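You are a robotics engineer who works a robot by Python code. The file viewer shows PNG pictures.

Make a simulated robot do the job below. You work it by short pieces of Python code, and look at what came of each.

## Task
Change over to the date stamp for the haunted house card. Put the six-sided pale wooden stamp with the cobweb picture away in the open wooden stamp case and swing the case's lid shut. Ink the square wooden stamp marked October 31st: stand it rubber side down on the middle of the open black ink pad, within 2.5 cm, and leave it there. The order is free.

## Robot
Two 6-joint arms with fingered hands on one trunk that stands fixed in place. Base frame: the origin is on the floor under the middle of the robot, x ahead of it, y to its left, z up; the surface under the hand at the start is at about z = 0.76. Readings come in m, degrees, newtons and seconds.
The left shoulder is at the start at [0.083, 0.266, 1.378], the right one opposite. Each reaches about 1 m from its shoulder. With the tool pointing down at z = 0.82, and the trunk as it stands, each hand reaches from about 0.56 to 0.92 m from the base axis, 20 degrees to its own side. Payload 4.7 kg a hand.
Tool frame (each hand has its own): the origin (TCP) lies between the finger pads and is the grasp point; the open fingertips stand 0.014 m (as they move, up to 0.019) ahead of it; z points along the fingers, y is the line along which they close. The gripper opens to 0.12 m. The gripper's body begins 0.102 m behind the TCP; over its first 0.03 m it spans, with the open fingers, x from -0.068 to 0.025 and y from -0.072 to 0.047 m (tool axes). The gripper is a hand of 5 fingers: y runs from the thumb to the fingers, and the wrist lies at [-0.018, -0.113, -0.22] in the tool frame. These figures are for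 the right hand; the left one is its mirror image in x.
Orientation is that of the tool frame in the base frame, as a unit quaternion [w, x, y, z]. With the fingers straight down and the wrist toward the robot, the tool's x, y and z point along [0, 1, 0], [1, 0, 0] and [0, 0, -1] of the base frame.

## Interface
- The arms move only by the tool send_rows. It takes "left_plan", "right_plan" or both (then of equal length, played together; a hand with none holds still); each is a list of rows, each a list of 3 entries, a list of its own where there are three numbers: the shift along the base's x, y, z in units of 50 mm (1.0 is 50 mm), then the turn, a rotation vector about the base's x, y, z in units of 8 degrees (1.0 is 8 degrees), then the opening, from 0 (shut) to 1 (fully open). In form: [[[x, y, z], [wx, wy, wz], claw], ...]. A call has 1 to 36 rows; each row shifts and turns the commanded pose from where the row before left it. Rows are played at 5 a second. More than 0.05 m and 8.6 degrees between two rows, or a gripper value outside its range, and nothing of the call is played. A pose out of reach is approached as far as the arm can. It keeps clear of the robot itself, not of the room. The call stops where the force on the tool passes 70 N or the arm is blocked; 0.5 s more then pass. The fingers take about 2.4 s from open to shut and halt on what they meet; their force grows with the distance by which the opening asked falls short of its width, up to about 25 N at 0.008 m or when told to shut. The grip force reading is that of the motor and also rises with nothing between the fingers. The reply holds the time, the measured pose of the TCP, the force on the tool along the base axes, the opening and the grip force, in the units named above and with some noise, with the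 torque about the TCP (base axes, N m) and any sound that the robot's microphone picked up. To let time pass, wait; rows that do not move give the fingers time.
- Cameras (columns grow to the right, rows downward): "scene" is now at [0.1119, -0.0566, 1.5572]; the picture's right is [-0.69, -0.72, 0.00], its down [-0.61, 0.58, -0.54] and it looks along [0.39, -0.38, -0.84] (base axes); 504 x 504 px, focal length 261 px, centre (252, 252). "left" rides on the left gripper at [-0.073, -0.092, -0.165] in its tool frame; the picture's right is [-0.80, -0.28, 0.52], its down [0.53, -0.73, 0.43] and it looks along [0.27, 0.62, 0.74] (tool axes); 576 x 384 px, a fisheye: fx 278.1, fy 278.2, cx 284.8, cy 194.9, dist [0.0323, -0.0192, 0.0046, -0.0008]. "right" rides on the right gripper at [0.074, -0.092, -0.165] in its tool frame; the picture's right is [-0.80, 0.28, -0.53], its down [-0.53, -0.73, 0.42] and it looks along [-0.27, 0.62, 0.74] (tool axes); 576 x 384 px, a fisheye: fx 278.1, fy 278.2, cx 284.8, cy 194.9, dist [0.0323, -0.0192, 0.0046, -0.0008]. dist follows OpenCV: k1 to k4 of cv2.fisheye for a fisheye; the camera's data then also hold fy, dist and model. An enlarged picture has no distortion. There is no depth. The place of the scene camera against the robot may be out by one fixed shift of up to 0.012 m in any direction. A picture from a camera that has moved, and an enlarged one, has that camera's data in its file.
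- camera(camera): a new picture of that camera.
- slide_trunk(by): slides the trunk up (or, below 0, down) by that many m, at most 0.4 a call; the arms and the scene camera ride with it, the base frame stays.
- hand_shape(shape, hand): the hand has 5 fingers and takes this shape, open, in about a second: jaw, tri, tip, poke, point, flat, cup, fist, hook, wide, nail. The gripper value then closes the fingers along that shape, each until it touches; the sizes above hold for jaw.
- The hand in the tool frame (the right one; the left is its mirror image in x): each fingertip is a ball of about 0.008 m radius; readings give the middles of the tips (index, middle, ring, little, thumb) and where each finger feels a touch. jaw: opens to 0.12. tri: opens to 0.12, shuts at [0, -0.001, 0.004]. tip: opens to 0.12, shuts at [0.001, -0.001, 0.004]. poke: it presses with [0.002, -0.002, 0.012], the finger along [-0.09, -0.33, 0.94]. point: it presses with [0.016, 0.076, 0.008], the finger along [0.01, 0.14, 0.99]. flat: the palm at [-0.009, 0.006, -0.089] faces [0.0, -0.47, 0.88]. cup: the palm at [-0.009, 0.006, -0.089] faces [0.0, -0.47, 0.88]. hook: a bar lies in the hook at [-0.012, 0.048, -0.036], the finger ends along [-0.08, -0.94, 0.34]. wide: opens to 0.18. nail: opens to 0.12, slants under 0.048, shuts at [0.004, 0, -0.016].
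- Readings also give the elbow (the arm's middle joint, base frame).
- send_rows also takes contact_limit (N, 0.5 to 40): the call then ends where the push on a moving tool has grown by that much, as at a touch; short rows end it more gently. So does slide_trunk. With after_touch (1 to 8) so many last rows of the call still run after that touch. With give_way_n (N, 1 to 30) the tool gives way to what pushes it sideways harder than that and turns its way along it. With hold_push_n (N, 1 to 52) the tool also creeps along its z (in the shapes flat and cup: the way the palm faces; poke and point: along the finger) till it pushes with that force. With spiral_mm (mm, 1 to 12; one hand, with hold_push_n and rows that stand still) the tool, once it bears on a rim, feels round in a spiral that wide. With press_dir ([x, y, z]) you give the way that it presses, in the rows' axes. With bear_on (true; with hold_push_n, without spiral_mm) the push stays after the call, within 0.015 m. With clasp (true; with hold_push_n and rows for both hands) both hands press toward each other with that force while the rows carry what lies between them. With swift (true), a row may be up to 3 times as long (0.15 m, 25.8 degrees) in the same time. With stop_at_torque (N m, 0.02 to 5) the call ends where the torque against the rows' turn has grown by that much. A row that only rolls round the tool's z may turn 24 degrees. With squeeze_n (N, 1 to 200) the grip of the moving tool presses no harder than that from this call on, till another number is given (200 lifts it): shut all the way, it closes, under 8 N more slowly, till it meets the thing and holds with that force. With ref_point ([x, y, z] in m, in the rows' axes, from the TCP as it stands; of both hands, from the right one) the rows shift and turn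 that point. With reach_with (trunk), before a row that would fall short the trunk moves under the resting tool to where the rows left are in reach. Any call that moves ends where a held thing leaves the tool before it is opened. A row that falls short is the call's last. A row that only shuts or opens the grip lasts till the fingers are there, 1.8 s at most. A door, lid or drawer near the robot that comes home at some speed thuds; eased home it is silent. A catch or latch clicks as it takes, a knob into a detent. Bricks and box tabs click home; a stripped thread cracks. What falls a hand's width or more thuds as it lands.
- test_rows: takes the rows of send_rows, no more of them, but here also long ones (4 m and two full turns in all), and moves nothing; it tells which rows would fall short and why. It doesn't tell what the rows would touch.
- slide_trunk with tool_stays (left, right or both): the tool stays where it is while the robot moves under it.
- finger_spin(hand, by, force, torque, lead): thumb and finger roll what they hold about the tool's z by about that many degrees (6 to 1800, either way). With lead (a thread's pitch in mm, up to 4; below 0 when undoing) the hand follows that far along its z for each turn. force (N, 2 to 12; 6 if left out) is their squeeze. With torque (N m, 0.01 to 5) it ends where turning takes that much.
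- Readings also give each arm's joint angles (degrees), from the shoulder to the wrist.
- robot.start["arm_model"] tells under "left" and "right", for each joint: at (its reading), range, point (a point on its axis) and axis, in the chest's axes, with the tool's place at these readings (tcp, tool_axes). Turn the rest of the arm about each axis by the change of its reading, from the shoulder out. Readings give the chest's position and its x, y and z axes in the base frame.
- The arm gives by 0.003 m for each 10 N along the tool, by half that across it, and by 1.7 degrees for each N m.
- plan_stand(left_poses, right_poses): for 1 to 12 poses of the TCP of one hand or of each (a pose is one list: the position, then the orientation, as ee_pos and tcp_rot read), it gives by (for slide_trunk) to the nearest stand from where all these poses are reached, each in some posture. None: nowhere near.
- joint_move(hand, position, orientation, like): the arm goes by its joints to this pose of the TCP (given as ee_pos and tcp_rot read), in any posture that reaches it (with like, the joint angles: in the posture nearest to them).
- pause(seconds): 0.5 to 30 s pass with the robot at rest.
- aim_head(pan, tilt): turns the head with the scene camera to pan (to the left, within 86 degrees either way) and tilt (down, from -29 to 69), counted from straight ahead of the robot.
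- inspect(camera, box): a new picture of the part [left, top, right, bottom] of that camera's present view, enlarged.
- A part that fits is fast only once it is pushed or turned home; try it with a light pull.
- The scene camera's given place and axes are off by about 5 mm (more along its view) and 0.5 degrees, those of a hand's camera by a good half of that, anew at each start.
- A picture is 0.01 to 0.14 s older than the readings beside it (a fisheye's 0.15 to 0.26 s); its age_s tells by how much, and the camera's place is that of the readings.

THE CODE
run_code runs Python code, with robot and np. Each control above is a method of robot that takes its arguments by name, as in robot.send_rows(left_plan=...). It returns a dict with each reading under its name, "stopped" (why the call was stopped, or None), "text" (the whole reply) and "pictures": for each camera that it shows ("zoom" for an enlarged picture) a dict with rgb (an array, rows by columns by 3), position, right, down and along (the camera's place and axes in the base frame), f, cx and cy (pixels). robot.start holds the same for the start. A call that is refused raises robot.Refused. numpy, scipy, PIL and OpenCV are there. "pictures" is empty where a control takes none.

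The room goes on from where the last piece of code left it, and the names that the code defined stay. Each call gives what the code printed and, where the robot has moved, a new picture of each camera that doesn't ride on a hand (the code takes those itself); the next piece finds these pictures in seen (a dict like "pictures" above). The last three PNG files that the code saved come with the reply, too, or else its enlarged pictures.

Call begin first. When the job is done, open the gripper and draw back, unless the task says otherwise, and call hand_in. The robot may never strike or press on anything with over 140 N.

Request:
begin()

```text
The code runs in /workdir/runs/start0.
clock: 0.0
left_ee_pos: [0.7284, 0.2653, 1.0458]
left_tcp_rot: [-0.001, 0.707, 0.707, 0.0]
left_contact_force: [0.2, 1.2, 0.7]
left_ft_torque: [0.02, 0.03, -0.02]
left_finger_gap: 0.1199
left_grip_force: 0.1
left_shape: jaw
left_fingertips: [[-0.0073, 0.0679, 0.0039], [0.0128, 0.0684, 0.0048], [0.0332, 0.0692, -0.0005], [0.051, 0.0665, -0.022], [-0.0002, -0.0698, 0.0034]]
left_joint angles: [36.4, 15.1, 0.0, 99.8, 11.7, -97.7, 12.1]
left_elbow: [0.3618, 0.3457, 1.0629]
right_ee_pos: [0.4354, -0.5593, 1.0439]
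right_tcp_rot: [-0.001, 0.706, 0.708, 0.0]
right_contact_force: [-0.8, 0.3, 0.3]
right_ft_torque: [0.06, 0.01, -0.01]
right_finger_gap: 0.1199
right_grip_force: 0.1
right_shape: jaw
right_fingertips: [[0.0067, 0.0685, 0.0038], [-0.0133, 0.0683, 0.0053], [-0.0337, 0.0695, 0.0005], [-0.0509, 0.067, -0.022], [-0.0002, -0.0689, 0.0031]]
right_joint angles: [-27.1, 95.3, 0.0, 124.4, 49.7, -35.6, 50.1]
right_elbow: [0.0501, -0.6907, 1.409]
trunk travel left (down, up): [-0.85, 0.09]
chest position: [0.0047, -0.0018, 1.3729]
chest axes: [[1.0, 0.0002, -0.0033], [-0.0002, 1.0, 0.0016], [0.0033, -0.0016, 1.0]]
head pan, tilt: [-43.7, 57.0]
at 0 s; pictures: scene
```

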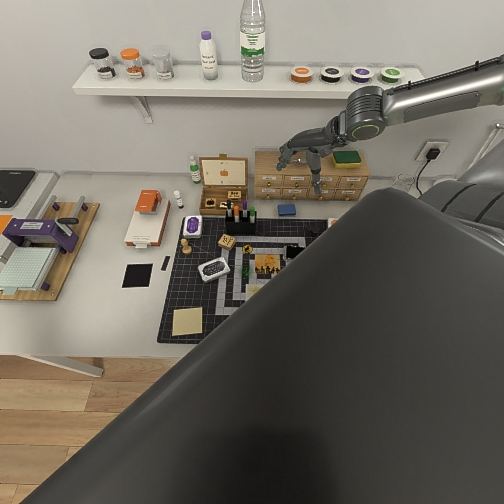

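```python
print(robot.start.keys())
print(robot.start['arm_model'])
p=robot.start['pictures']['scene']
print({k:v for k,v in p.items() if k!='rgb'})
r=robot.inspect(camera='scene', box=[160,140,340,320])
print(r['text'])
print({k:v for k,v in r['pictures']['zoom'].items() if k!='rgb'}, r['pictures']['zoom']['rgb'].shape)
```

```text
dict_keys(['stopped', 'text', 'clock', 'left_ee_pos', 'left_tcp_rot', 'left_contact_force', 'left_ft_torque', 'left_finger_gap', 'left_grip_force', 'left_shape', 'left_fingertips', 'left_joint angles', 'left_elbow', 'right_ee_pos', 'right_tcp_rot', 'right_contact_force', 'right_ft_torque', 'right_finger_gap', 'right_grip_force', 'right_shape', 'right_fingertips', 'right_joint angles', 'right_elbow', 'trunk travel left (down, up)', 'chest position', 'chest axes', 'head pan, tilt', 'pictures', 'arm_model'])
{'left': {'at': [36.41, 15.13, 0.0, 99.8, 11.71, -97.67, 12.1], 'range': [[-66.0, 170.0], [-23.0, 147.0], [0.0, 0.0], [2.0, 144.0], [-164.0, 164.0], [-115.0, 115.0], [-172.0, 172.0]], 'point': [[0.0655, 0.1934, 0.0002], [0.0787, 0.2677, 0.0043], [0.1551, 0.2936, -0.0952], [0.3591, 0.3484, -0.3091], [0.4545, 0.3323, -0.2584], [0.6074, 0.2866, -0.1045], [0.6408, 0.2865, -0.1482]], 'axis': [[0.001, -0.9558, -0.294], [0.8029, -0.1745, 0.57], [0.0, 0.0, 0.0], [-0.0204, -0.9637, -0.2663], [-0.6898, 0.2064, -0.694], [-0.1669, -0.978, -0.125], [-0.6062, 0.0018, 0.7953]], 'slides': [False, False, False, False, False, False, False], 'tcp': [0.7221, 0.2682, -0.3241], 'tool_axes': [[0.0002, 1.0, -0.0021], [1.0, -0.0001, 0.0055], [0.0055, -0.0021, -1.0]]}, 'right': {'at': [-27.09, 95.3, 0.0, 124.38, 49.66, -35.6, 50.11], 'range': [[-66.0, 170.0], [-23.0, 147.0], [0.0, 0.0], [2.0, 144.0], [-164.0, 164.0], [-115.0, 115.0], [-172.0, 172.0]], 'point': [[0.0655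, -0.1891, 0.0008], [0.0553, -0.2639, 0.0033], [0.0433, -0.3906, 0.018], [0.044, -0.6905, 0.0385], [0.1401, -0.6728, -0.0103], [0.3151, -0.5737, -0.1038], [0.3484, -0.5738, -0.1475]], 'axis': [[-0.001, -0.9549, 0.297], [-0.8917, 0.1353, 0.4319], [0.0, 0.0, 0.0], [0.4427, 0.0621, 0.8945], [0.7891, 0.4468, -0.4216], [0.6111, -0.6401, 0.4656], [0.6057, -0.0005, -0.7957]], 'slides': [False, False, False, False, False, False, False], 'tcp': [0.4295, -0.5561, -0.3236], 'tool_axes': [[-0.001, 1.0, -0.0014], [1.0, 0.001, 0.0048], [0.0048, -0.0014, -1.0]]}}
{'position': array([ 0.1119, -0.0566,  1.5572]), 'right': array([-0.6904, -0.7234,  0.0011]), 'down': array([-0.6083,  0.5797, -0.5422]), 'along': array([ 0.3916, -0.375 , -0.8402]), 'f': 260.7, 'cx': 252.0, 'cy': 252.0, 'age_s': 0.057}
2.80 times; it has an f, cx and cy of its own
{'position': array([ 0.1119, -0.0566,  1.5572]), 'right': array([-0.6904, -0.7234,  0.0011]), 'down': array([-0.6083,  0.5797, -0.5422]), 'along': array([ 0.3916, -0.375 , -0.8402]), 'f': 729.9, 'cx': 257.6, 'cy': 313.6, 'age_s': 0.057} (504, 504, 3)
at 0 s; pictures: 002_zoom.png
```

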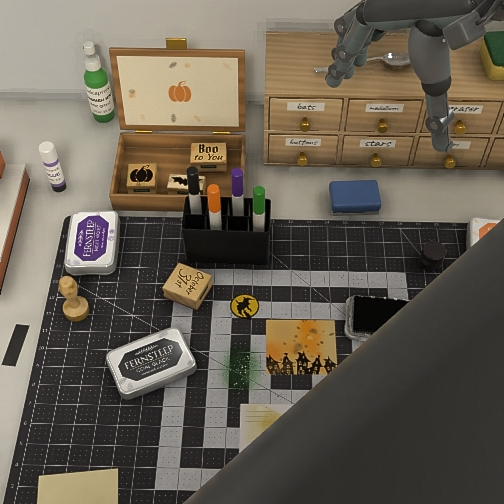

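```python
import numpy as np, cv2
from PIL import Image
from scipy.spatial.transform import Rotation as Rot
np.set_printoptions(precision=4, suppress=True)
def ray(p,u,v):
    if 'dist' in p and p.get('model','')!='' and 'fish' in str(p.get('model')):
        K=np.array([[p['f'],0,p['cx']],[0,p['fy'],p['cy']],[0,0,1.]])
        x,y=cv2.fisheye.undistortPoints(np.array([[[u,v]]],float),K,np.array(p['dist'],float))[0,0]
    else:
        x=(u-p['cx'])/p['f']; y=(v-p['cy'])/p.get('fy',p['f'])
    d=x*np.array(p['right'])+y*np.array(p['down'])+np.array(p['along'])
    return np.array(p['position']), d/np.linalg.norm(d)
def onz(p,u,v,z):
    o,d=ray(p,u,v); return o+d*(z-o[2])/d[2]
def proj(p,X):
    X=np.array(X,float)-np.array(p['position'])
    c=np.array([X@p['right'],X@p['down'],X@p['along']])
    if 'dist' in p and 'fish' in str(p.get('model')):
        r=np.hypot(c[0],c[1]); th=np.arctan2(r,c[2]); k=p['dist']
        thd=th*(1+k[0]*th**2+k[1]*th**4+k[2]*th**6+k[3]*th**8)
        return np.array([p['cx']+p['f']*thd*c[0]/r, p['cy']+p['fy']*thd*c[1]/r])
    return np.array([p['cx']+p['f']*c[0]/c[2], p['cy']+p.get('fy',p['f'])*c[1]/c[2]])
def tri(obs):
    A=np.zeros((3,3));b=np.zeros(3)
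    for p,u,v in obs:
        o,d=ray(p,u,v); M=np.eye(3)-np.outer(d,d); A+=M; b+=M@o
    X=np.linalg.solve(A,b)
    return X,[np.round(proj(p,X)-[u,v],1) for p,u,v in obs]
def save(p,name,s=1):
    im=Image.fromarray(np.asarray(p['rgb']).astype(np.uint8))
    if s!=1: im=im.resize((int(im.width*s),int(im.height*s)),Image.LANCZOS)
    im.save(name)
def q2R(q): return Rot.from_quat([q[1],q[2],q[3],q[0]])
def R2q(R): q=R.as_quat(); return [q[3],q[0],q[1],q[2]]
z0=r['pictures']['zoom']
for n,(u,v,z) in dict(date=(188,283,0.785),pad=(385,315,0.775),caseFL=(110,208,0.76),knob=(177,43,0.9),pens=(227,262,0.76),card=(300,347,0.76)).items():
    print(n,onz(z0,u,v,z))
r=robot.camera(camera='right'); pr=r['pictures']['right']; print({k:v for k,v in pr.items() if k!='rgb'}); save(pr,'r.png',1.5)
r=robot.camera(camera='left'); pl=r['pictures']['left']; save(pl,'l.png',1.5)
```

```text
date [ 0.568  -0.3686  0.785 ]
pad [ 0.3629 -0.5218  0.775 ]
caseFL [ 0.7597 -0.3836  0.76  ]
knob [ 0.8247 -0.5809  0.9   ]
pens [ 0.5727 -0.44    0.76  ]
card [ 0.4102 -0.4165  0.76  ]
{'position': array([ 0.3445, -0.4862,  1.2104]), 'right': array([ 0.2798, -0.8054,  0.5226]), 'down': array([-0.7322, -0.5311, -0.4264]), 'along': array([ 0.6209, -0.2633, -0.7383]), 'f': 278.1, 'cx': 284.8, 'cy': 194.9, 'fy': 278.2, 'dist': array([ 0.0323, -0.0192,  0.0046, -0.0008]), 'model': 'fisheye', 'age_s': 0.25}
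at 0 s; pictures: r.png, l.png
```

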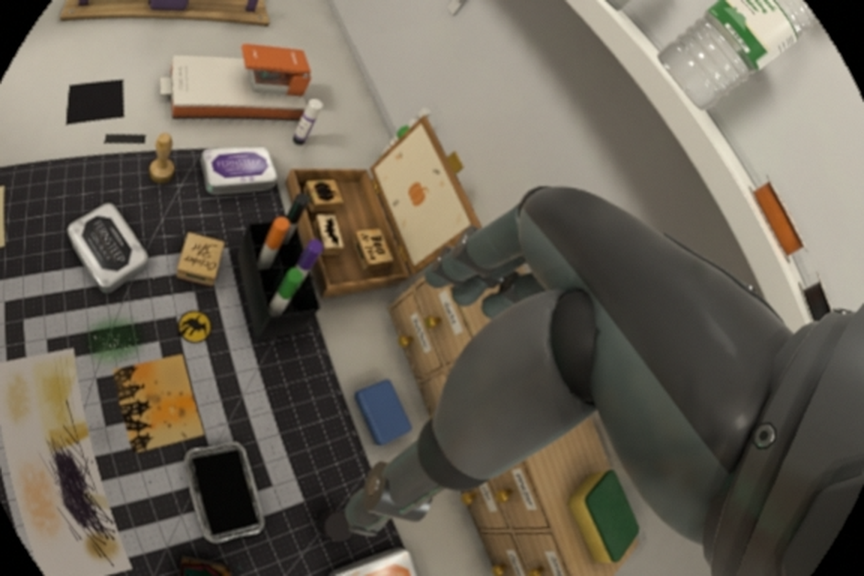

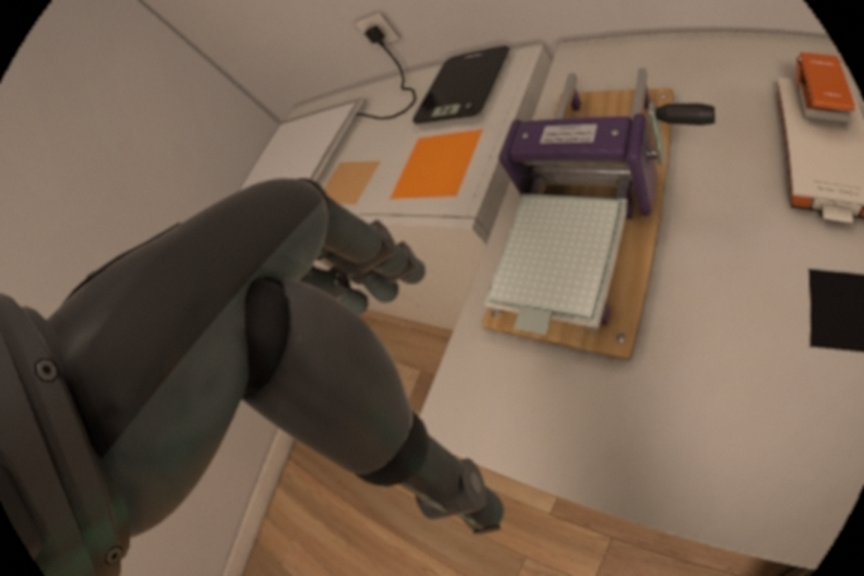

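```python
ps=robot.start['pictures']['scene']
a=onz(z0,62,217,0.762); b=onz(z0,470,222,0.762); print(a,b,np.degrees(np.arctan2(*(b-a)[[1,0]])))
a=onz(ps,0,355,0.76); b=onz(ps,180,358,0.76); print('front edge',a,b,np.degrees(np.arctan2(*(b-a)[[1,0]])))
a=onz(ps,182,217,0.76); b=onz(ps,158,343,0.76); print('mat left',a,b,np.degrees(np.arctan2(*(b-a)[[1,0]])))
print('date',tri([(z0,188,283),(pr,203/1.5,256/1.5)]))
print('witch',tri([(z0,244,306),(pr,194/1.5,326/1.5)]))
print('lid TL',tri([(z0,109,47),(pr,424/1.5,116/1.5)]))
print('lid tab',tri([(z0,177,43),(pr,455/1.5,161/1.5)]))
print('orange jar',tri([(ps,301,72),(pr,778/1.5,215/1.5)]))
print('purple pen',tri([(z0,237,172),(pr,316/1.5,243/1.5)]))
print('orange pen',tri([(z0,213,187),(pr,280/1.5,222/1.5)]))
print('case FR',tri([(z0,246,132),(pr,411/1.5,277/1.5)]))
AM=robot.start['arm_model']
def fk(side,q,st=None):
    st=st or robot.start
    m=AM[side]; 
    pts=np.array(m['point'],float); ax=np.array(m['axis'],float); tcp=np.array(m['tcp'],float); T=np.array(m['tool_axes'],float).T
    for i in range(7):
        if np.linalg.norm(ax[i])<1e-6: continue
        R=Rot.from_rotvec(ax[i]/np.linalg.norm(ax[i])*np.radians(q[i]-m['at'][i])).as_matrix()
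        c=pts[i].copy()
        pts[i+1:]=(pts[i+1:]-c)@R.T+c; ax[i+1:]=ax[i+1:]@R.T; tcp=R@(tcp-c)+c; T=R@T
    C=np.array(st['chest axes']).T; c0=np.array(st['chest position'])
    return pts@C.T+c0, C@tcp+c0, C@T
print(fk('right',robot.start['right_joint angles']))
```

```text
[ 0.7916 -0.3233  0.762 ] [ 0.387  -0.7348  0.762 ] -134.52120599968552
front edge [0.7302 0.3613 0.76  ] [ 0.3636 -0.0111  0.76  ] -134.5493617610083
mat left [ 0.7959 -0.3251  0.76  ] [0.4434 0.0117 0.76  ] 136.3046643116803
date (array([ 0.5721, -0.372 ,  0.7763]), [array([0.5, 0.5]), array([ 0.2, -0.5])])
witch (array([ 0.5028, -0.4082,  0.7591]), [array([1.1, 0.8]), array([ 0.3, -1. ])])
lid TL (array([ 0.8706, -0.4982,  0.9071]), [array([0.3, 2.5]), array([ 1.4, -0.8])])
lid tab (array([ 0.8   , -0.5627,  0.9202]), [array([0.1, 1.5]), array([ 0.9, -0.5])])
orange jar (array([ 0.6404, -0.7612,  1.1962]), [array([-0.4,  0.2]), array([0.7, 0.5])])
purple pen (array([ 0.5883, -0.478 ,  0.8931]), [array([0.5, 0.9]), array([ 0.5, -0.7])])
orange pen (array([ 0.587 , -0.4385,  0.8944]), [array([1.4, 2.2]), array([ 1.3, -1.8])])
case FR (array([ 0.7114, -0.6081,  0.788 ]), [array([1. , 2.2]), array([ 1.1, -1.3])])
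(array([[ 0.0702, -0.1909,  1.3732],
       [ 0.0601, -0.2657,  1.3756],
       [ 0.0481, -0.3924,  1.3901],
       [ 0.0489, -0.6924,  1.4102],
       [ 0.1449, -0.6745,  1.361 ],
       [ 0.3195, -0.5752,  1.2671],
       [ 0.3526, -0.5752,  1.2233]]), array([ 0.4331, -0.5571,  1.0469]), array([[-0.0013,  1.    ,  0.001 ],
       [ 1.    ,  0.0013,  0.0008],
       [ 0.0008,  0.001 , -1.    ]]))
at 0 s; pictures: none, as the robot has not moved
```

```python
from scipy.optimize import least_squares
TH=np.radians(-44.3)
V=np.array([np.cos(TH),np.sin(TH),0]); U=np.array([np.sin(TH),-np.cos(TH),0]); Z=np.array([0,0,1.])
D=np.column_stack([U,V,Z])
def d2b(p): return D@np.array(p,float)
def b2d(p): return D.T@np.array(p,float)
R0=Rot.from_matrix(np.column_stack([-U,V,-Z]))  # fingers down, tool y along desk 'far'
def ori(yaw=0,pitch=0,roll=0):
    # yaw about z (ccw from above), pitch about tool-left axis (positive: fingers point more forward), roll about forward
    Rz=Rot.from_rotvec(Z*np.radians(yaw))
    return Rz*Rot.from_rotvec(V*np.radians(roll))*Rot.from_rotvec(U*np.radians(pitch))*R0
ST=dict(robot.start)
def upd(r):
    for k,v in r.items():
        if k not in('pictures','text'): ST[k]=v
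    return r
def ik(side,pos,R,q0=None,dz=0):
    q0=np.array(ST[side+'_joint angles'] if q0 is None else q0,float)
    idx=[0,1,3,4,5,6]; rg=np.array(AM[side]['range'])[idx]
    def f(x):
        q=np.zeros(7); q[idx]=x
        _,t,T=fk(side,q,ST)
        return np.r_[(t+[0,0,dz]-pos)*5,Rot.from_matrix(T@R.as_matrix().T).as_rotvec()]
    s=least_squares(f,np.clip(q0[idx],rg[:,0]+.01,rg[:,1]-.01),bounds=(rg[:,0],rg[:,1]))
    q=np.zeros(7); q[idx]=s.x
    return q,np.linalg.norm(s.fun)
def showik(side,pd,R,q0=None,dz=0):
    q,e=ik(side,d2b(pd),R,q0,dz); P,_,_=fk(side,q,ST); P=P+[0,0,dz]
    print(pd,'q',q.round(0),'err',round(e,4),'elbow',b2d(P[3]).round(2),'wrist',b2d(P[5]).round(2))
    return q
print('shoulder',b2d([0.083,-0.266,1.378]),b2d([0.083,0.266,1.378]))
for pd,yaw in [([0.1,0.7,1.04],44),([0.1,0.7,1.04],0),([0.1,0.55,1.04],0),([-0.15,0.6,1.04],0),([-0.15,0.6,1.04],30),([-0.3,0.55,1.04],30),([0.3,0.55,1.04],0),([0.12,0.62,0.8],0),([-0.13,0.66,0.8],0),([-0.15,0.87,0.8],0)]:
    showik('right',pd,ori(yaw))
```

```text
shoulder [0.1324 0.2452 1.378 ] [-0.2483 -0.1264  1.378 ]
[0.1, 0.7, 1.04] q [-27.  93.   0. 124.  50. -37.  49.] err 0.0 elbow [0.47 0.52 1.4 ] wrist [0.19 0.63 1.26]
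[0.1, 0.7, 1.04] q [ -8.  71.   0. 133.  34. -91.  80.] err 0.0 elbow [0.44 0.51 1.23] wrist [0.12 0.59 1.26]
[0.1, 0.55, 1.04] q [-12.  70.   0. 144.  43. -96.  87.] err 0.2874 elbow [0.45 0.5  1.23] wrist [0.12 0.52 1.26]
[-0.15, 0.6, 1.04] q [  18.   -1.    0.  132.  -35. -115.   25.] err 0.0945 elbow [0.01 0.34 0.98] wrist [-0.13  0.47  1.24]
[-0.15, 0.6, 1.04] q [  17.   18.    0.  135.    7. -115.   25.] err 0.025 elbow [0.11 0.44 1.  ] wrist [-0.07  0.51  1.26]
[-0.3, 0.55, 1.04] q [  27.  -11.    0.  121.  -24. -109.    9.] err 0.0 elbow [-0.07  0.32  1.01] wrist [-0.23  0.46  1.26]
[0.3, 0.55, 1.04] q [-66.  97.   0. 144.  -3. -70. 127.] err 0.2828 elbow [0.49 0.47 1.45] wrist [0.28 0.44 1.21]
[0.12, 0.62, 0.8] q [-22.  31.   0. 118.   0. -72.  56.] err 0.0 elbow [0.39 0.29 1.03] wrist [0.14 0.51 1.02]
[-0.13, 0.66, 0.8] q [  6.   7.   0. 101. -19. -81.  46.] err 0.0 elbow [0.12 0.33 0.95] wrist [-0.11  0.55  1.02]
[-0.15, 0.87, 0.8] q [ 28.  22.   0.  63.  -5. -65.  48.] err 0.0 elbow [0.08 0.51 1.04] wrist [-0.13  0.76  1.02]
at 0 s; pictures: none, as the robot has not moved
```

```python
CMD={s:dict(p=np.array(ST[s+'_ee_pos'],float),R=q2R(ST[s+'_tcp_rot']),g=1.0) for s in('left','right')}
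def cur(side='right'): return np.array(ST[side+'_ee_pos'],float), q2R(ST[side+'_tcp_rot'])
def mkrows(p0,R0_,p1,R1,g,step=0.03,astep=6,n=None,g0=None):
    dp=p1-p0; rv=(R1*R0_.inv()).as_rotvec()
    if n is None: n=max(1,int(np.ceil(max(np.linalg.norm(dp)/step,np.degrees(np.linalg.norm(rv))/astep))))
    return [[(dp/n/0.05).tolist(),(np.degrees(rv)/n/8).tolist(),float(g if g0 is None else g0+(g-g0)*(i+1)/n)] for i in range(n)]
def rep(side='right'):
    p,R=cur(side)
    M=D.T@R.as_matrix()
    print(side,'pos(d)',b2d(p).round(4),'y',M[:,1].round(3),'z',M[:,2].round(3),'F(d)',b2d(ST[side+'_contact_force']).round(1),'T',b2d(ST[side+'_ft_torque']).round(2),'gap',ST[side+'_finger_gap'],'grip',ST[side+'_grip_force'],'stop',ST.get('stopped'),'q',np.round(ST[side+'_joint angles']),'elb',b2d(ST[side+'_elbow']).round(2))
def go(pd=None,R=None,g=None,side='right',step=0.03,astep=6,test=False,n=None,extra=0,verbose=False,**kw):
    p0,Ra=cur(side)
    p1=p0 if pd is None else d2b(pd); R1=Ra if R is None else R
    if g is None: g=CMD[side]['g']
    rows=mkrows(p0,Ra,p1,R1,g,step,astep,n)+[[[0,0,0],[0,0,0],float(g)]]*extra
    if test:
        r=robot.test_rows(**{side+'_plan':rows[:36]}); print(r['text']); return r
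    for i in range(0,len(rows),36):
        r=upd(robot.send_rows(**{side+'_plan':rows[i:i+36]},**kw))
        if r['stopped']: break
    CMD[side]['g']=g
    if verbose: print(r['text'])
    rep(side); return r
go([-0.28,0.6,1.04],ori(30),test=True)
r=go([-0.28,0.6,1.04],ori(30),verbose=True)
```

```text
every row is in reach
right fingertips at the last pose, as now bent (base frame): [[0.691, -0.228, 1.039], [0.686, -0.247, 1.038], [0.682, -0.267, 1.043], [0.676, -0.284, 1.065], [0.557, -0.201, 1.04]]
clock: 3.8
left_ee_pos: [0.7293, 0.2667, 1.0436]
left_tcp_rot: [0.0, 0.707, 0.707, 0.0]
left_contact_force: [0.3, -0.7, 0.2]
left_ft_torque: [-0.01, 0.05, 0.02]
left_finger_gap: 0.1199
left_grip_force: 0.0
left_shape: jaw
left_fingertips: [[-0.0073, 0.0679, 0.0039], [0.0128, 0.0684, 0.0048], [0.0332, 0.0692, -0.0005], [0.051, 0.0665, -0.022], [-0.0002, -0.0698, 0.0034]]
left_joint angles: [36.4, 15.0, 0.0, 100.1, 11.6, -98.0, 12.1]
left_elbow: [0.3645, 0.3455, 1.065]
right_ee_pos: [0.6229, -0.218, 1.0435]
right_tcp_rot: [0.002, 0.788, 0.616, -0.001]
right_contact_force: [0.2, 0.0, -0.1]
right_ft_torque: [0.01, -0.02, 0.02]
right_finger_gap: 0.1195
right_grip_force: 0.0
right_shape: jaw
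right_fingertips: [[0.0067, 0.0685, 0.0038], [-0.0133, 0.0683, 0.0053], [-0.0337, 0.0695, 0.0005], [-0.0509, 0.067, -0.022], [-0.0002, -0.0689, 0.0031]]
right_joint angles: [28.2, -0.5, 0.0, 120.2, -13.3, -111.5, 14.0]
right_elbow: [0.3007, -0.2422, 1.0086]
right joints allow a turn about the tool's z of: [30.0, -110.0]
trunk travel left (down, up): [-0.85, 0.09]
chest position: [0.006, 0.0002, 1.373]
chest axes: [[1.0, 0.0001, -0.0044], [-0.0001, 1.0, -0.0005], [0.0044, 0.0005, 1.0]]
head pan, tilt: [-43.7, 57.0]
right pos(d) [-0.279   0.5981  1.0435] y [-0.505  0.863  0.002] z [ 0.003  0.004 -1.   ] F(d) [-0.1  0.1 -0.1] T [0.01 0.02 0.02] gap 0.1195 grip 0.0 stop None q [  28.   -0.    0.  120.  -13. -112.   14.] elb [-0.04  0.38  1.01]
at 4 s; pictures: scene
```

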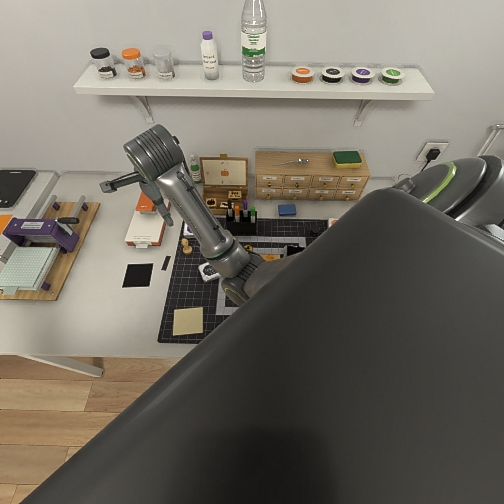

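```python
PIC={}
def cam(name,c='right',s=1.5,show=True):
    r=robot.camera(camera=c); p=r['pictures'][c]; PIC[name]=p
    if show: save(p,name+'.png',s)
    return p
def zoom(name,box,c='right',s=1,show=True):
    r=robot.inspect(camera=c,box=[int(round(x)) for x in box]); p=r['pictures']['zoom']; PIC[name]=p
    if show: save(p,name+'.png',s)
    return p
def dz(p,u,v,z,s=1): return b2d(onz(PIC[p] if isinstance(p,str) else p,u/s,v/s,z))
PIC['z0']=z0; PIC['r0']=pr
cam('a1')
for pd,yaw,pi in [([0.1,0.6,1.0],0,0),([0.1,0.58,0.98],0,0),([0.2,0.55,0.98],0,0),([0.2,0.6,0.98],0,0),([0.2,0.5,0.95],0,0),([0.2,0.55,1.0],-20,0),([0.3,0.55,1.0],-30,0),([0.3,0.5,1.0],-60,0),([0.3,0.45,1.0],-90,0),([0.2,0.5,1.0],-30,20)]:
    showik('right',pd,ori(yaw,pi))
```

```text
[0.1, 0.6, 1.0] q [ -14.   56.    0.  144.   22. -101.   76.] err 0.0445 elbow [0.43 0.44 1.14] wrist [0.12 0.5  1.22]
[0.1, 0.58, 0.98] q [ -16.   50.    0.  144.   17. -101.   71.] err 0.0675 elbow [0.42 0.41 1.11] wrist [0.12 0.48 1.2 ]
[0.2, 0.55, 0.98] q [-46.  78.   0. 144.  13. -69. 100.] err 0.0922 elbow [0.53 0.41 1.33] wrist [0.23 0.46 1.2 ]
[0.2, 0.6, 0.98] q [-40.  79.   0. 141.  16. -72.  98.] err 0.0 elbow [0.52 0.43 1.32] wrist [0.22 0.49 1.2 ]
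[0.2, 0.5, 0.95] q [-48.  60.   0. 144.   6. -68.  86.] err 0.15 elbow [0.55 0.31 1.25] wrist [0.25 0.41 1.15]
[0.2, 0.55, 1.0] q [-35.  78.   0. 144.  29. -87. 111.] err 0.1872 elbow [0.51 0.45 1.31] wrist [0.2  0.49 1.22]
[0.3, 0.55, 1.0] q [-66. 103.   0. 144.  13. -73. 152.] err 0.0444 elbow [0.46 0.5  1.47] wrist [0.26 0.45 1.22]
[0.3, 0.5, 1.0] q [-47.  88.   0. 144.  43. -94. 155.] err 0.1708 elbow [0.51 0.46 1.39] wrist [0.23 0.47 1.22]
[0.3, 0.45, 1.0] q [ -36.   74.    0.  144.   58. -115.  172.] err 0.1938 elbow [0.51 0.43 1.29] wrist [0.2  0.48 1.2 ]
[0.2, 0.5, 1.0] q [-33.  -1.   0. 144. -59. -82.  59.] err 0.2924 elbow [0.27 0.07 1.  ] wrist [0.09 0.33 1.09]
at 4 s; pictures: a1.png
```

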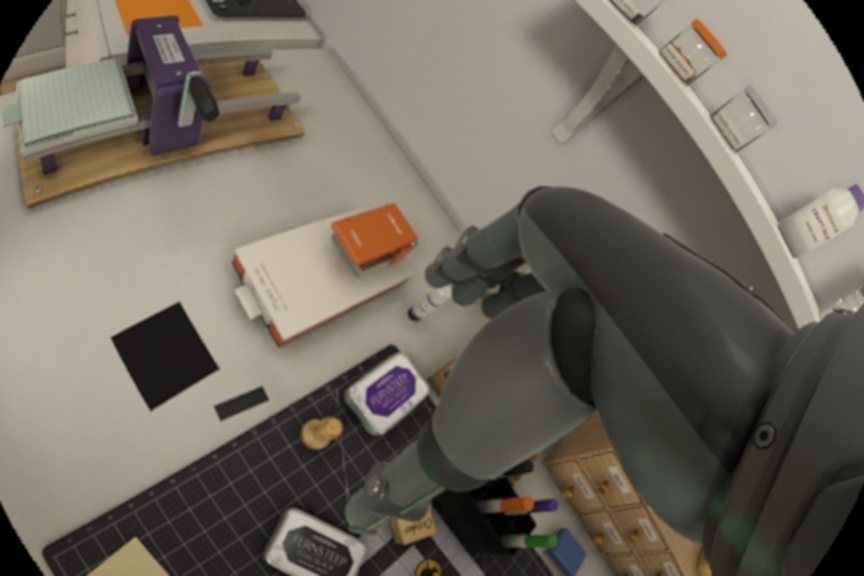

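```python
r=go([-0.1,0.68,1.03],ori(20))
cam('a2')
r=go([0.15,0.66,1.02],ori(0))
cam('a3')
```

```text
right pos(d) [-0.1008  0.6827  1.0297] y [-0.335  0.942  0.   ] z [ 0.  0. -1.] F(d) [-0.4  0.  -0.7] T [-0.03  0.    0.02] gap 0.1195 grip 0.1 stop None q [  16.   32.    0.  128.   15. -109.   40.] elb [0.19 0.5  1.04]
right pos(d) [0.1515 0.6591 1.0183] y [-0.002  1.     0.001] z [-0.002  0.001 -1.   ] F(d) [ 0.5 -0.5 -0.6] T [-0.01  0.04  0.  ] gap 0.1195 grip 0.0 stop None q [-26.  81.   0. 138.  29. -78.  93.] elb [0.49 0.49 1.32]
at 8 s; pictures: scene, a2.png, a3.png
```

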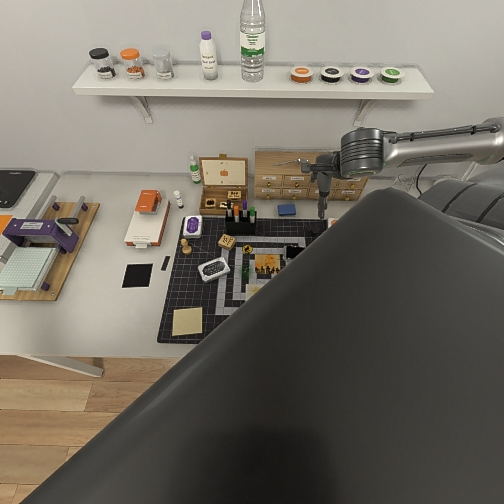

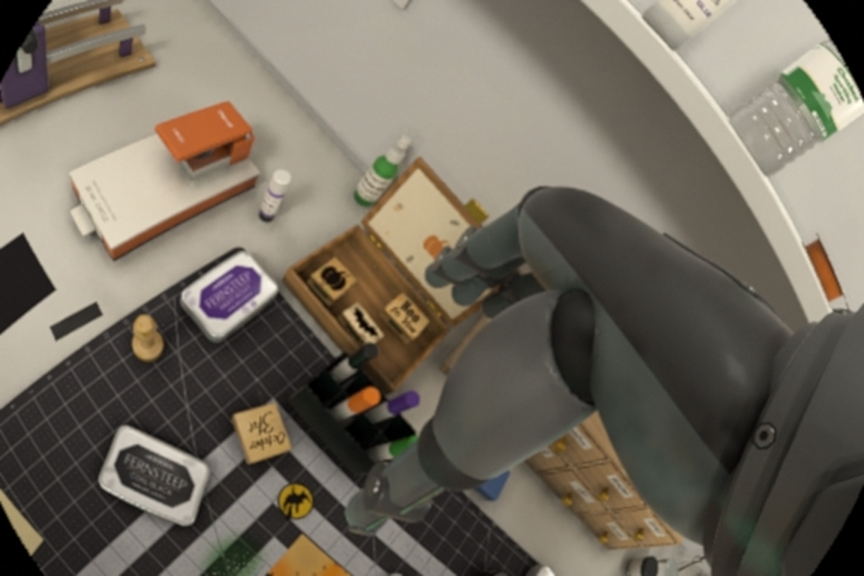

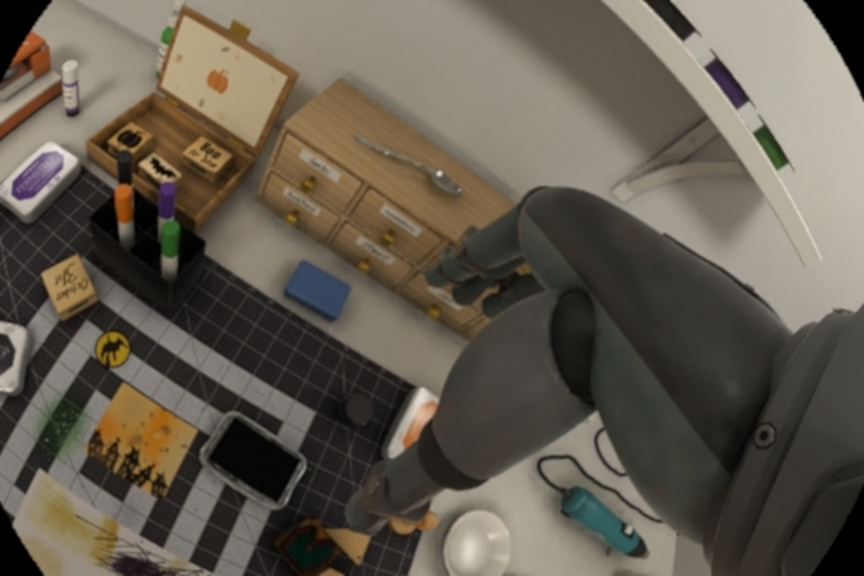

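```python
print(dz('a3',305,545,0.77,1.5),dz('a3',350,545,0.77,1.5),dz('a3',477,545,0.78,1.5),dz('a3',358,408,0.78,1.5),dz('a3',254,460,0.775,1.5))
for pd,yaw,pi in [([0.35,0.6,1.0],0,0),([0.35,0.58,1.0],-20,0),([0.38,0.55,0.98],-20,0),([0.35,0.55,0.95],-10,0),([0.35,0.55,0.95],-30,0)]:
    showik('right',pd,ori(yaw,pi))
go([0.35,0.6,1.0],ori(-15),test=True)
```

```text
[0.2022 0.571  0.77  ] [0.2453 0.588  0.77  ] [0.3888 0.6336 0.78  ] [0.1966 0.7226 0.78  ] [0.1236 0.625  0.775 ]
[0.35, 0.6, 1.0] q [-66.  94.   0. 135.  -4. -64. 125.] err 0.2506 elbow [0.51 0.46 1.44] wrist [0.31 0.47 1.18]
[0.35, 0.58, 1.0] q [-66.  96.   0. 140.   5. -74. 139.] err 0.1532 elbow [0.5  0.47 1.45] wrist [0.29 0.46 1.19]
[0.38, 0.55, 0.98] q [-66.  85.   0. 139.   2. -74. 130.] err 0.1713 elbow [0.54 0.41 1.41] wrist [0.31 0.43 1.17]
[0.35, 0.55, 0.95] q [-66.  82.   0. 136.  -3. -62. 121.] err 0.0737 elbow [0.55 0.39 1.4 ] wrist [0.33 0.43 1.16]
[0.35, 0.55, 0.95] q [-63.  84.   0. 137.   8. -71. 134.] err 0.0 elbow [0.54 0.41 1.4 ] wrist [0.31 0.44 1.17]
right hand would fall short: row 3, 4, 5, 6, 7 (row 3: the arm can't take that pose from this posture; short by 0.023 m and 2.0 degrees; no clear posture reaches the last pose from here; it does with the tool turned by [-15.0, 4.0, 0.0] degrees about the base axes; with reach_with the robot looks for a place from which the rows are in reach)
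right fingertips at the last pose, as now bent (base frame): [[0.226, -0.723, 0.997], [0.208, -0.733, 0.996], [0.192, -0.744, 1.001], [0.175, -0.752, 1.023], [0.15, -0.609, 0.998]]
at 8 s; pictures: scene
```

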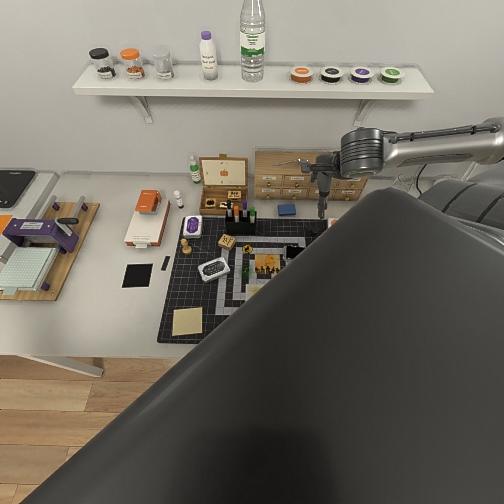

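```python
showik('right',[0.27,0.56,0.95],ori(-30))
t=go([0.27,0.56,0.95],ori(-30),test=True)
if 'every row is in reach' in t['text']:
    r=go([0.27,0.56,0.95],ori(-30)); cam('a4')
```

```text
[0.27, 0.56, 0.95] q [-42.  67.   0. 142.  14. -92. 113.] err 0.0 elbow [0.53 0.37 1.26] wrist [0.23 0.45 1.17]
every row is in reach
right fingertips at the last pose, as now bent (base frame): [[0.237, -0.646, 0.947], [0.218, -0.652, 0.946], [0.199, -0.658, 0.951], [0.181, -0.661, 0.973], [0.193, -0.516, 0.948]]
right pos(d) [0.2704 0.559  0.9517] y [0.503 0.864 0.   ] z [-0.002  0.001 -1.   ] F(d) [-0.4 -0.3  0.3] T [ 0.01  0.03 -0.02] gap 0.1195 grip 0.0 stop None q [-43.  68.   0. 143.  14. -92. 114.] elb [0.53 0.38 1.27]
at 11 s; pictures: scene, a4.png
```

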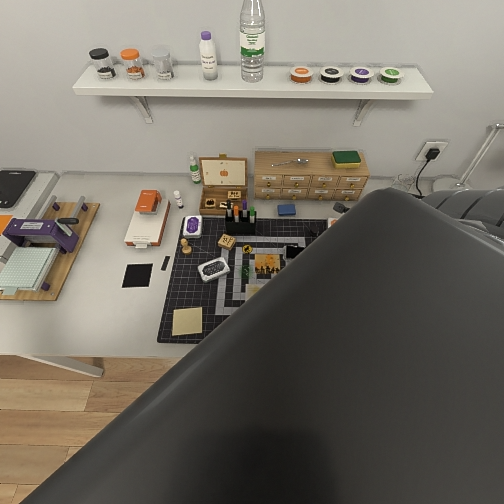

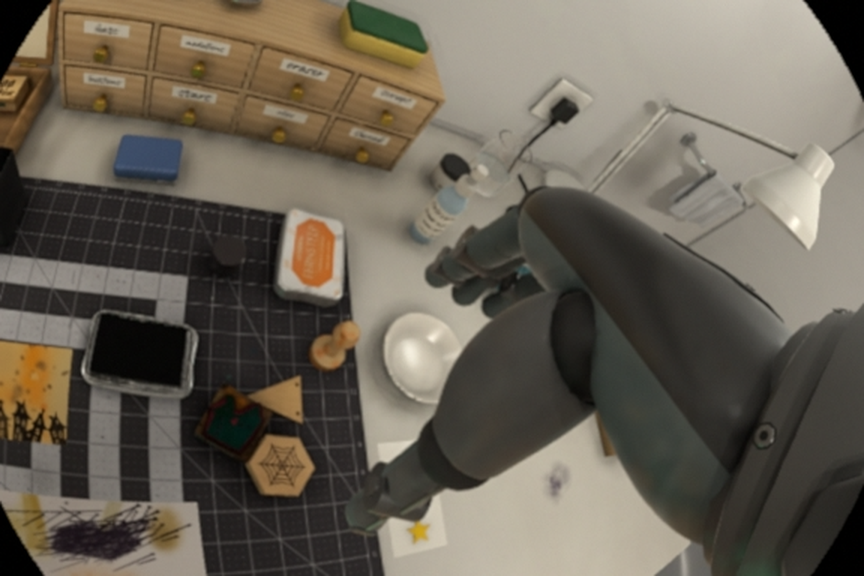

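```python
zoom('h1',[115,235,235,355],s=1.5)
zoom('p1',[45,185,145,285],s=1.5)
print(PIC['h1']['rgb'].shape,{k:v for k,v in PIC['h1'].items() if k!='rgb'})
print(dz('a4',280,465,0.785,1.5),dz('a4',141,352,0.775,1.5))
for n,(u,v) in dict(lamphead=(790,190),lampjoint=(668,107)).items():
    o,d=ray(PIC['a4'],u/1.5,v/1.5); print(n,b2d(o),b2d(d))
X,e=tri([(PIC['a4'],668/1.5,107/1.5),(seen['scene'],497,127)]); print(b2d(X),e)
```

```text
(576, 576, 3) {'position': array([ 0.2573, -0.4759,  1.1174]), 'right': array([-0.7003, -0.4863,  0.5226]), 'down': array([-0.7086,  0.5619, -0.4268]), 'along': array([-0.0861, -0.6692, -0.7381]), 'f': 945.8, 'cx': 747.9, 'cy': -134.1, 'age_s': 0.23}
[0.2358 0.5337 0.785 ] [0.1261 0.6232 0.775 ]
lamphead [0.1609 0.5165 1.1174] [0.9458 0.3243 0.0161]
lampjoint [0.1609 0.5165 1.1174] [ 0.8054  0.5823 -0.1106]
[0.812  0.9889 1.0286] [array([-0.1, -0.6]), array([0.2, 0.4])]
at 11 s; pictures: h1.png, p1.png
```

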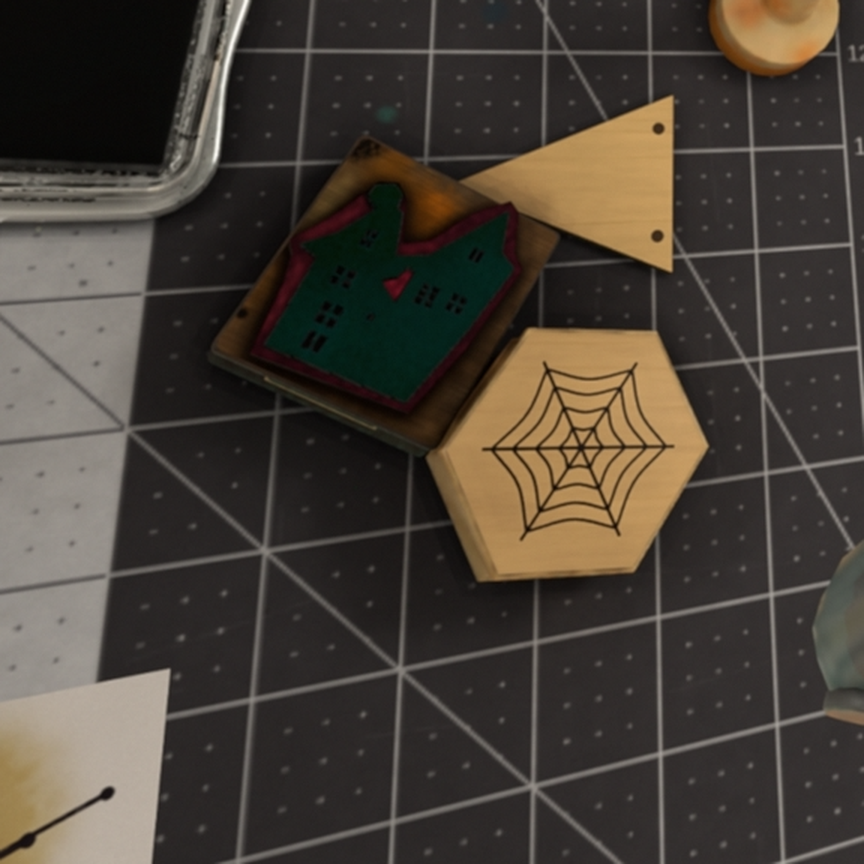

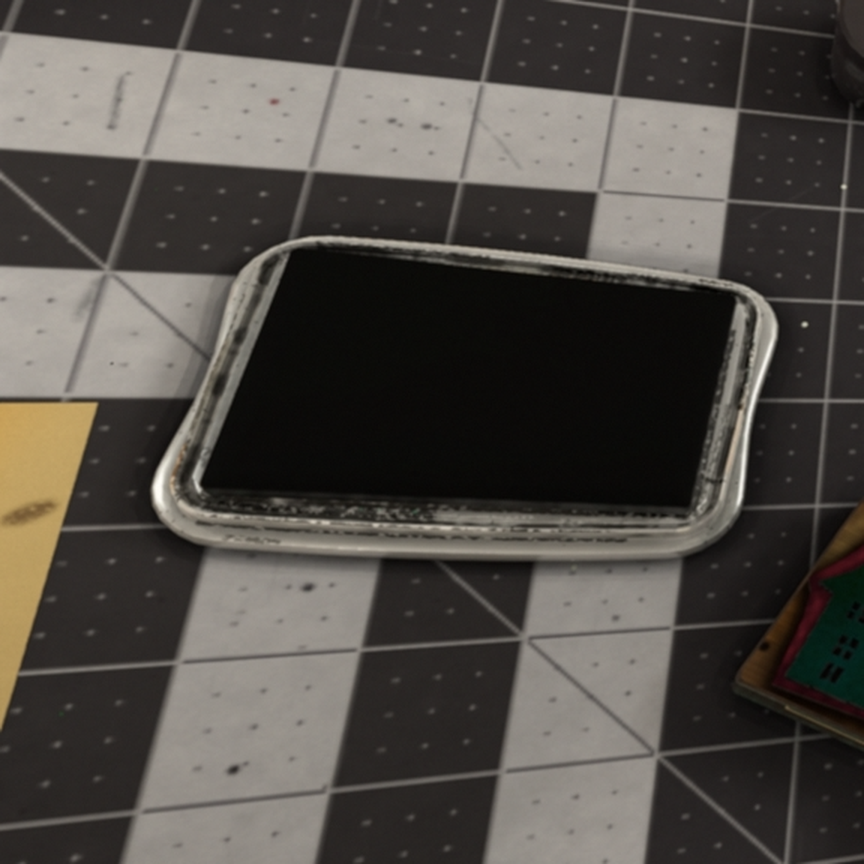

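```python
def zoomat(name,pd,half=50,c='right',s=1.5,show=True):
    p=robot.camera(camera=c)['pictures'][c]; PIC[name+'_full']=p
    u,v=proj(p,d2b(pd)); H,W=p['rgb'].shape[:2]
    u=np.clip(u,half,W-half); v=np.clip(v,half,H-half)
    return zoom(name,[u-half,v-half,u+half,v+half],c,s,show)
def projN(p,X):
    X=X-np.array(p['position']); c=np.stack([X@p['right'],X@p['down'],X@p['along']],-1)
    if 'dist' in p and 'fish' in str(p.get('model')):
        r=np.hypot(c[...,0],c[...,1]); th=np.arctan2(r,c[...,2]); k=p['dist']
        thd=th*(1+k[0]*th**2+k[1]*th**4+k[2]*th**6+k[3]*th**8)
        return p['cx']+p['f']*thd*c[...,0]/r, p['cy']+p['fy']*thd*c[...,1]/r
    return p['cx']+p['f']*c[...,0]/c[...,2], p['cy']+p.get('fy',p['f'])*c[...,1]/c[...,2]
def ortho(p,cu,cv_,z,half=0.06,N=800,grid=0.01,gain=1.0):
    if isinstance(p,str): p=PIC[p]
    us=np.linspace(cu-half,cu+half,N); vs=np.linspace(cv_+half,cv_-half,N)
    uu,vv=np.meshgrid(us,vs); X=np.stack([uu,vv,np.full_like(uu,z)],-1)@D.T
    mx,my=projN(p,X)
    im=cv2.remap(np.asarray(p['rgb']).astype(np.uint8),mx.astype(np.float32),my.astype(np.float32),cv2.INTER_CUBIC)
    im=np.clip(im.astype(float)*gain,0,255).astype(np.uint8)
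    if grid:
        for g in np.arange(np.ceil((cu-half)/grid)*grid,cu+half,grid):
            x=int(round((g-cu+half)/(2*half)*(N-1))); ov=im.copy(); cv2.line(ov,(x,0),(x,N),(0,255,255),1); im=cv2.addWeighted(ov,0.35,im,0.65,0); cv2.putText(im,'%d'%round(g*1000),(x+2,12),0,0.4,(255,255,0),1)
        for g in np.arange(np.ceil((cv_-half)/grid)*grid,cv_+half,grid):
            y=int(round((cv_+half-g)/(2*half)*(N-1))); ov=im.copy(); cv2.line(ov,(0,y),(N,y),(0,255,255),1); im=cv2.addWeighted(ov,0.35,im,0.65,0); cv2.putText(im,'%d'%round(g*1000),(2,y-2),0,0.4,(255,255,0),1)
    return im
def sv(im,name): Image.fromarray(im).save(name)
showik('right',[0.25,0.5,0.88],ori(-50,0))
showik('right',[0.2,0.48,0.88],ori(-60,0))
showik('right',[0.33,0.55,0.88],ori(-10,0))
t=go([0.33,0.55,0.89],ori(-10),test=True)
```

```text
[0.25, 0.5, 0.88] q [ -34.   34.    0.  140.   -5. -111.  101.] err 0.0 elbow [0.45 0.24 1.07] wrist [0.17 0.41 1.1 ]
[0.2, 0.48, 0.88] q [ -29.   17.    0.  141.  -23. -115.   93.] err 0.082 elbow [0.36 0.18 1.  ] wrist [0.12 0.39 1.09]
[0.33, 0.55, 0.88] q [-56.  63.   0. 129.   0. -58. 100.] err 0.0 elbow [0.56 0.3  1.29] wrist [0.33 0.44 1.1 ]
every row is in reach
right fingertips at the last pose, as now bent (base frame): [[0.209, -0.67, 0.886], [0.193, -0.682, 0.885], [0.178, -0.695, 0.89], [0.162, -0.703, 0.912], [0.124, -0.563, 0.887]]
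at 11 s; pictures: scene
```

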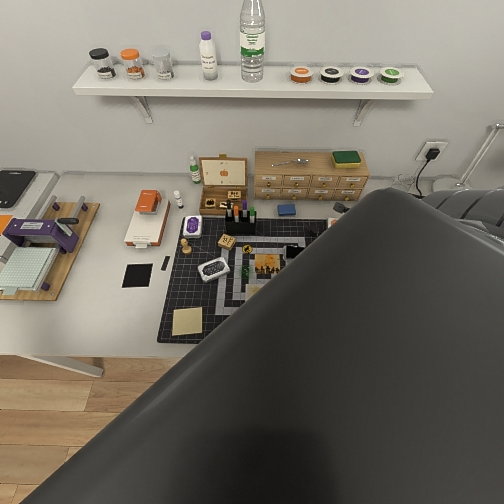

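```python
r=go([0.33,0.55,0.89],ori(-10))
zoomat('h2',[0.225,0.545,0.78],half=60); zoomat('p2',[0.125,0.623,0.775],half=50,show=False)
r=go([0.22,0.48,0.88],ori(-45))
zoomat('h3',[0.225,0.545,0.78],half=60); zoomat('p3',[0.125,0.623,0.775],half=55,show=False)
save(PIC['h3_full'],'h3f.png',1.5)
```

```text
right pos(d) [0.3293 0.5505 0.8883] y [ 0.164  0.986 -0.006] z [ 0.003 -0.006 -1.   ] F(d) [-0.6 -0.8 -0.1] T [-0.01  0.04 -0.01] gap 0.1195 grip 0.2 stop None q [-57.  66.   0. 130.  -0. -58. 102.] elb [0.57 0.32 1.31]
right pos(d) [0.2206 0.4794 0.8791] y [0.711 0.703 0.002] z [ 0.     0.003 -1.   ] F(d) [ 0.1 -0.6 -0.6] T [0.   0.03 0.  ] gap 0.1195 grip 0.0 stop None q [ -34.   25.    0.  142.  -14. -109.   90.] elb [0.41 0.2  1.04]
at 15 s; pictures: scene, h2.png, h3.png, h3f.png
```

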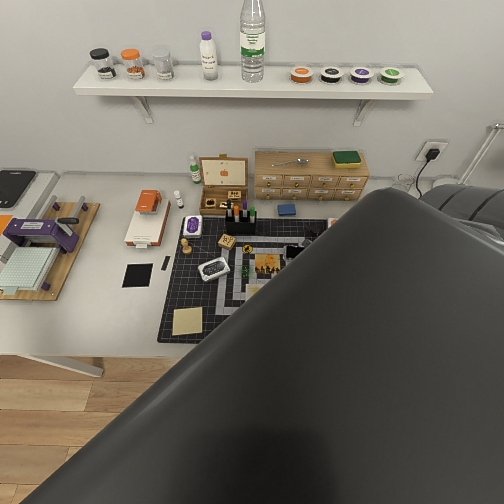

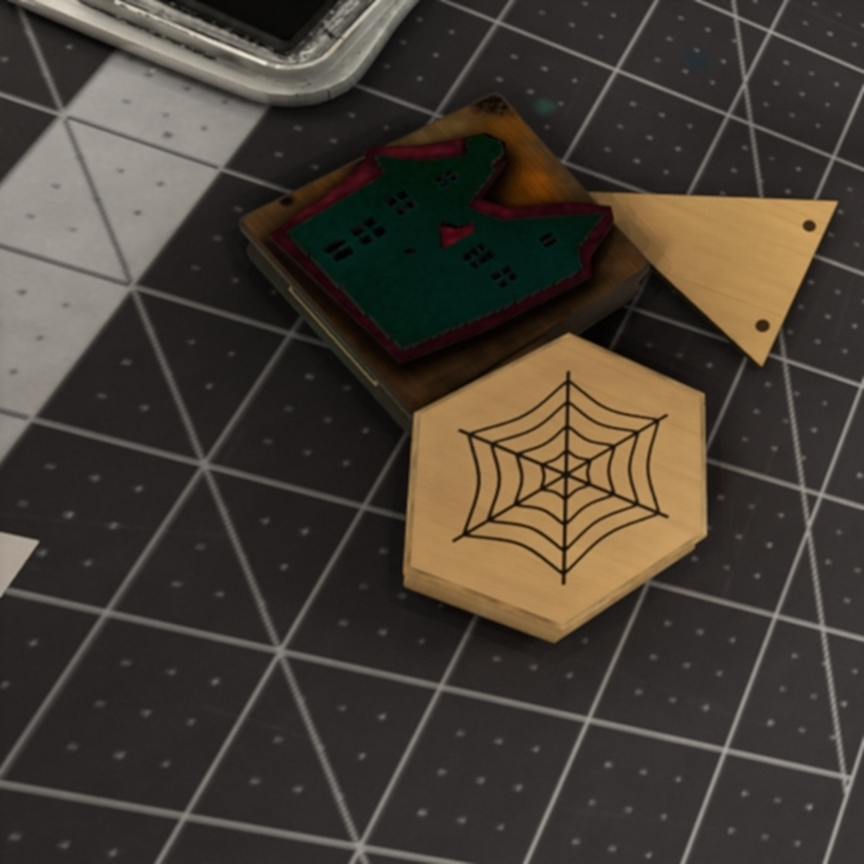

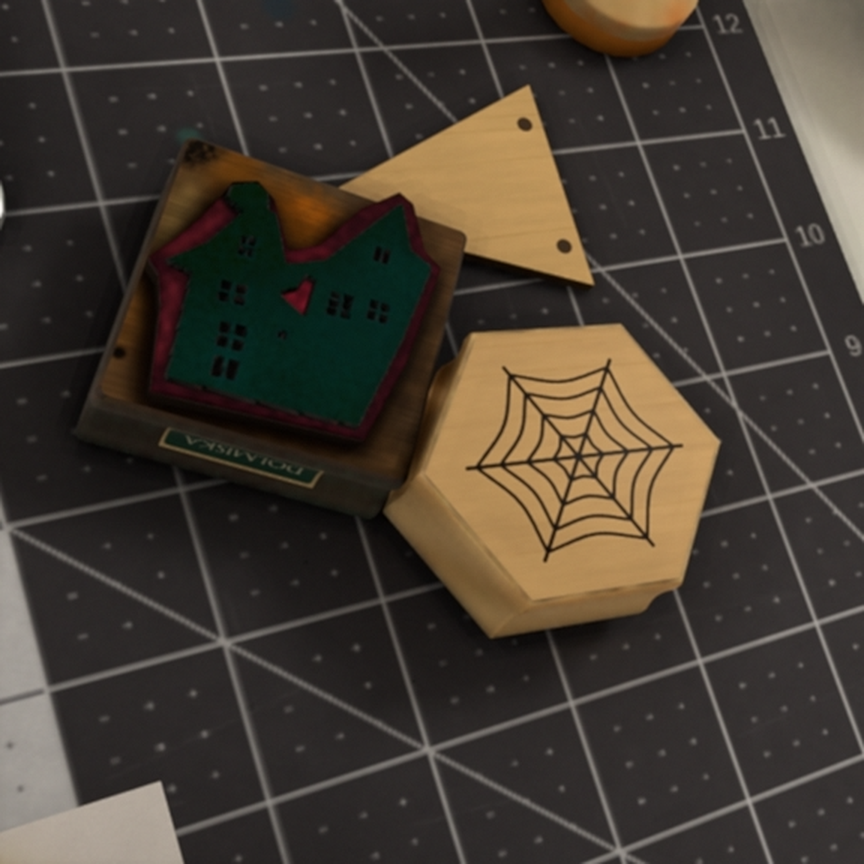

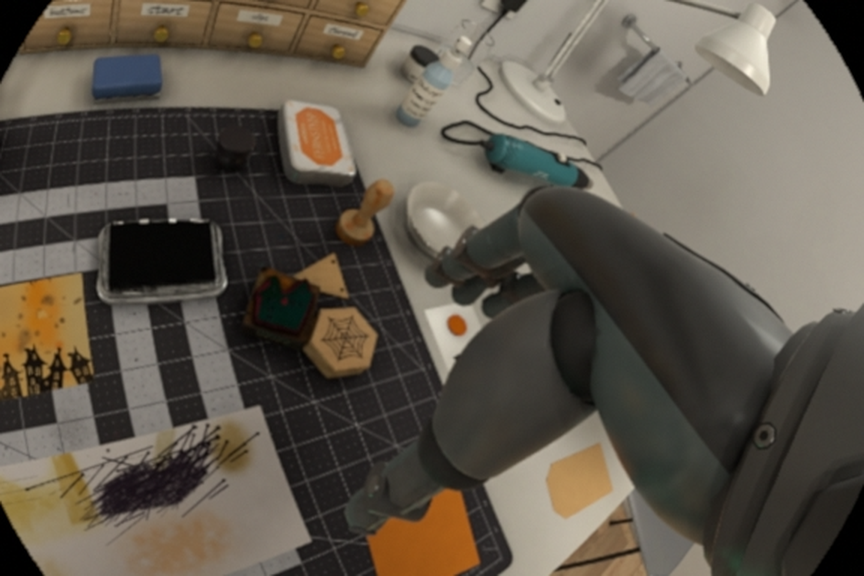

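```python
def T(name,*obs,s=1.5):
    X,e=tri([(PIC[n],(u+0.5)/s-0.5,(v+0.5)/s-0.5) for n,u,v in obs]); print(name,b2d(X).round(4),[tuple(x.tolist()) for x in e]); return b2d(X)
T('web c',('h1',580,447),('h2',566,474),('h3',578,457))
T('web sp1',('h1',674,446),('h2',668,517),('h3',682,445))
T('web sp2',('h1',483,449),('h2',459,430),('h3',467,468))
T('mat x',('h1',400,668),('h2',280,651),('h3',428,749))
T('mat x2',('h1',264,550),('h2',204,465),('h3',226,643))
T('tri hole',('h1',657,236),('h2',762,325),('h3',564,246))
T('house pt',('h1',512,205),('h2',611,208),('h3',401,195))
T('house corner',('h1',367,135),('h2',497,95),('h3',190,140))
sv(np.hstack([ortho('h2',0.228,0.548,0.785,0.06,700),ortho('h3',0.228,0.548,0.785,0.06,700)]),'o1.png')
save(PIC['p2'],'p2.png',1.5);save(PIC['p3'],'p3.png',1.5)
```

```text
web c [0.2392 0.5327 0.7817] [(2.6, 1.9), (1.6, -5.8), (-1.4, 4.2)]
web sp1 [0.2584 0.5302 0.7819] [(2.1, 1.4), (1.5, -5.6), (-0.7, 4.3)]
web sp2 [0.2202 0.5349 0.7821] [(2.2, 2.0), (2.4, -6.4), (-1.0, 4.9)]
mat x [0.2101 0.4978 0.7567] [(2.9, 2.4), (3.1, -7.8), (-1.2, 5.2)]
mat x2 [0.1848 0.5233 0.7569] [(3.1, 3.1), (3.5, -7.2), (-2.3, 4.9)]
tri hole [0.2617 0.5781 0.7611] [(1.4, 1.6), (1.6, -4.3), (-0.9, 3.6)]
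house pt [0.225  0.5836 0.7814] [(1.2, 1.2), (1.8, -4.7), (-0.4, 4.5)]
house corner [0.1962 0.6008 0.7755] [(-0.1, 3.1), (3.9, -5.3), (-0.8, 4.1)]
at 15 s; pictures: o1.png, p2.png, p3.png
```

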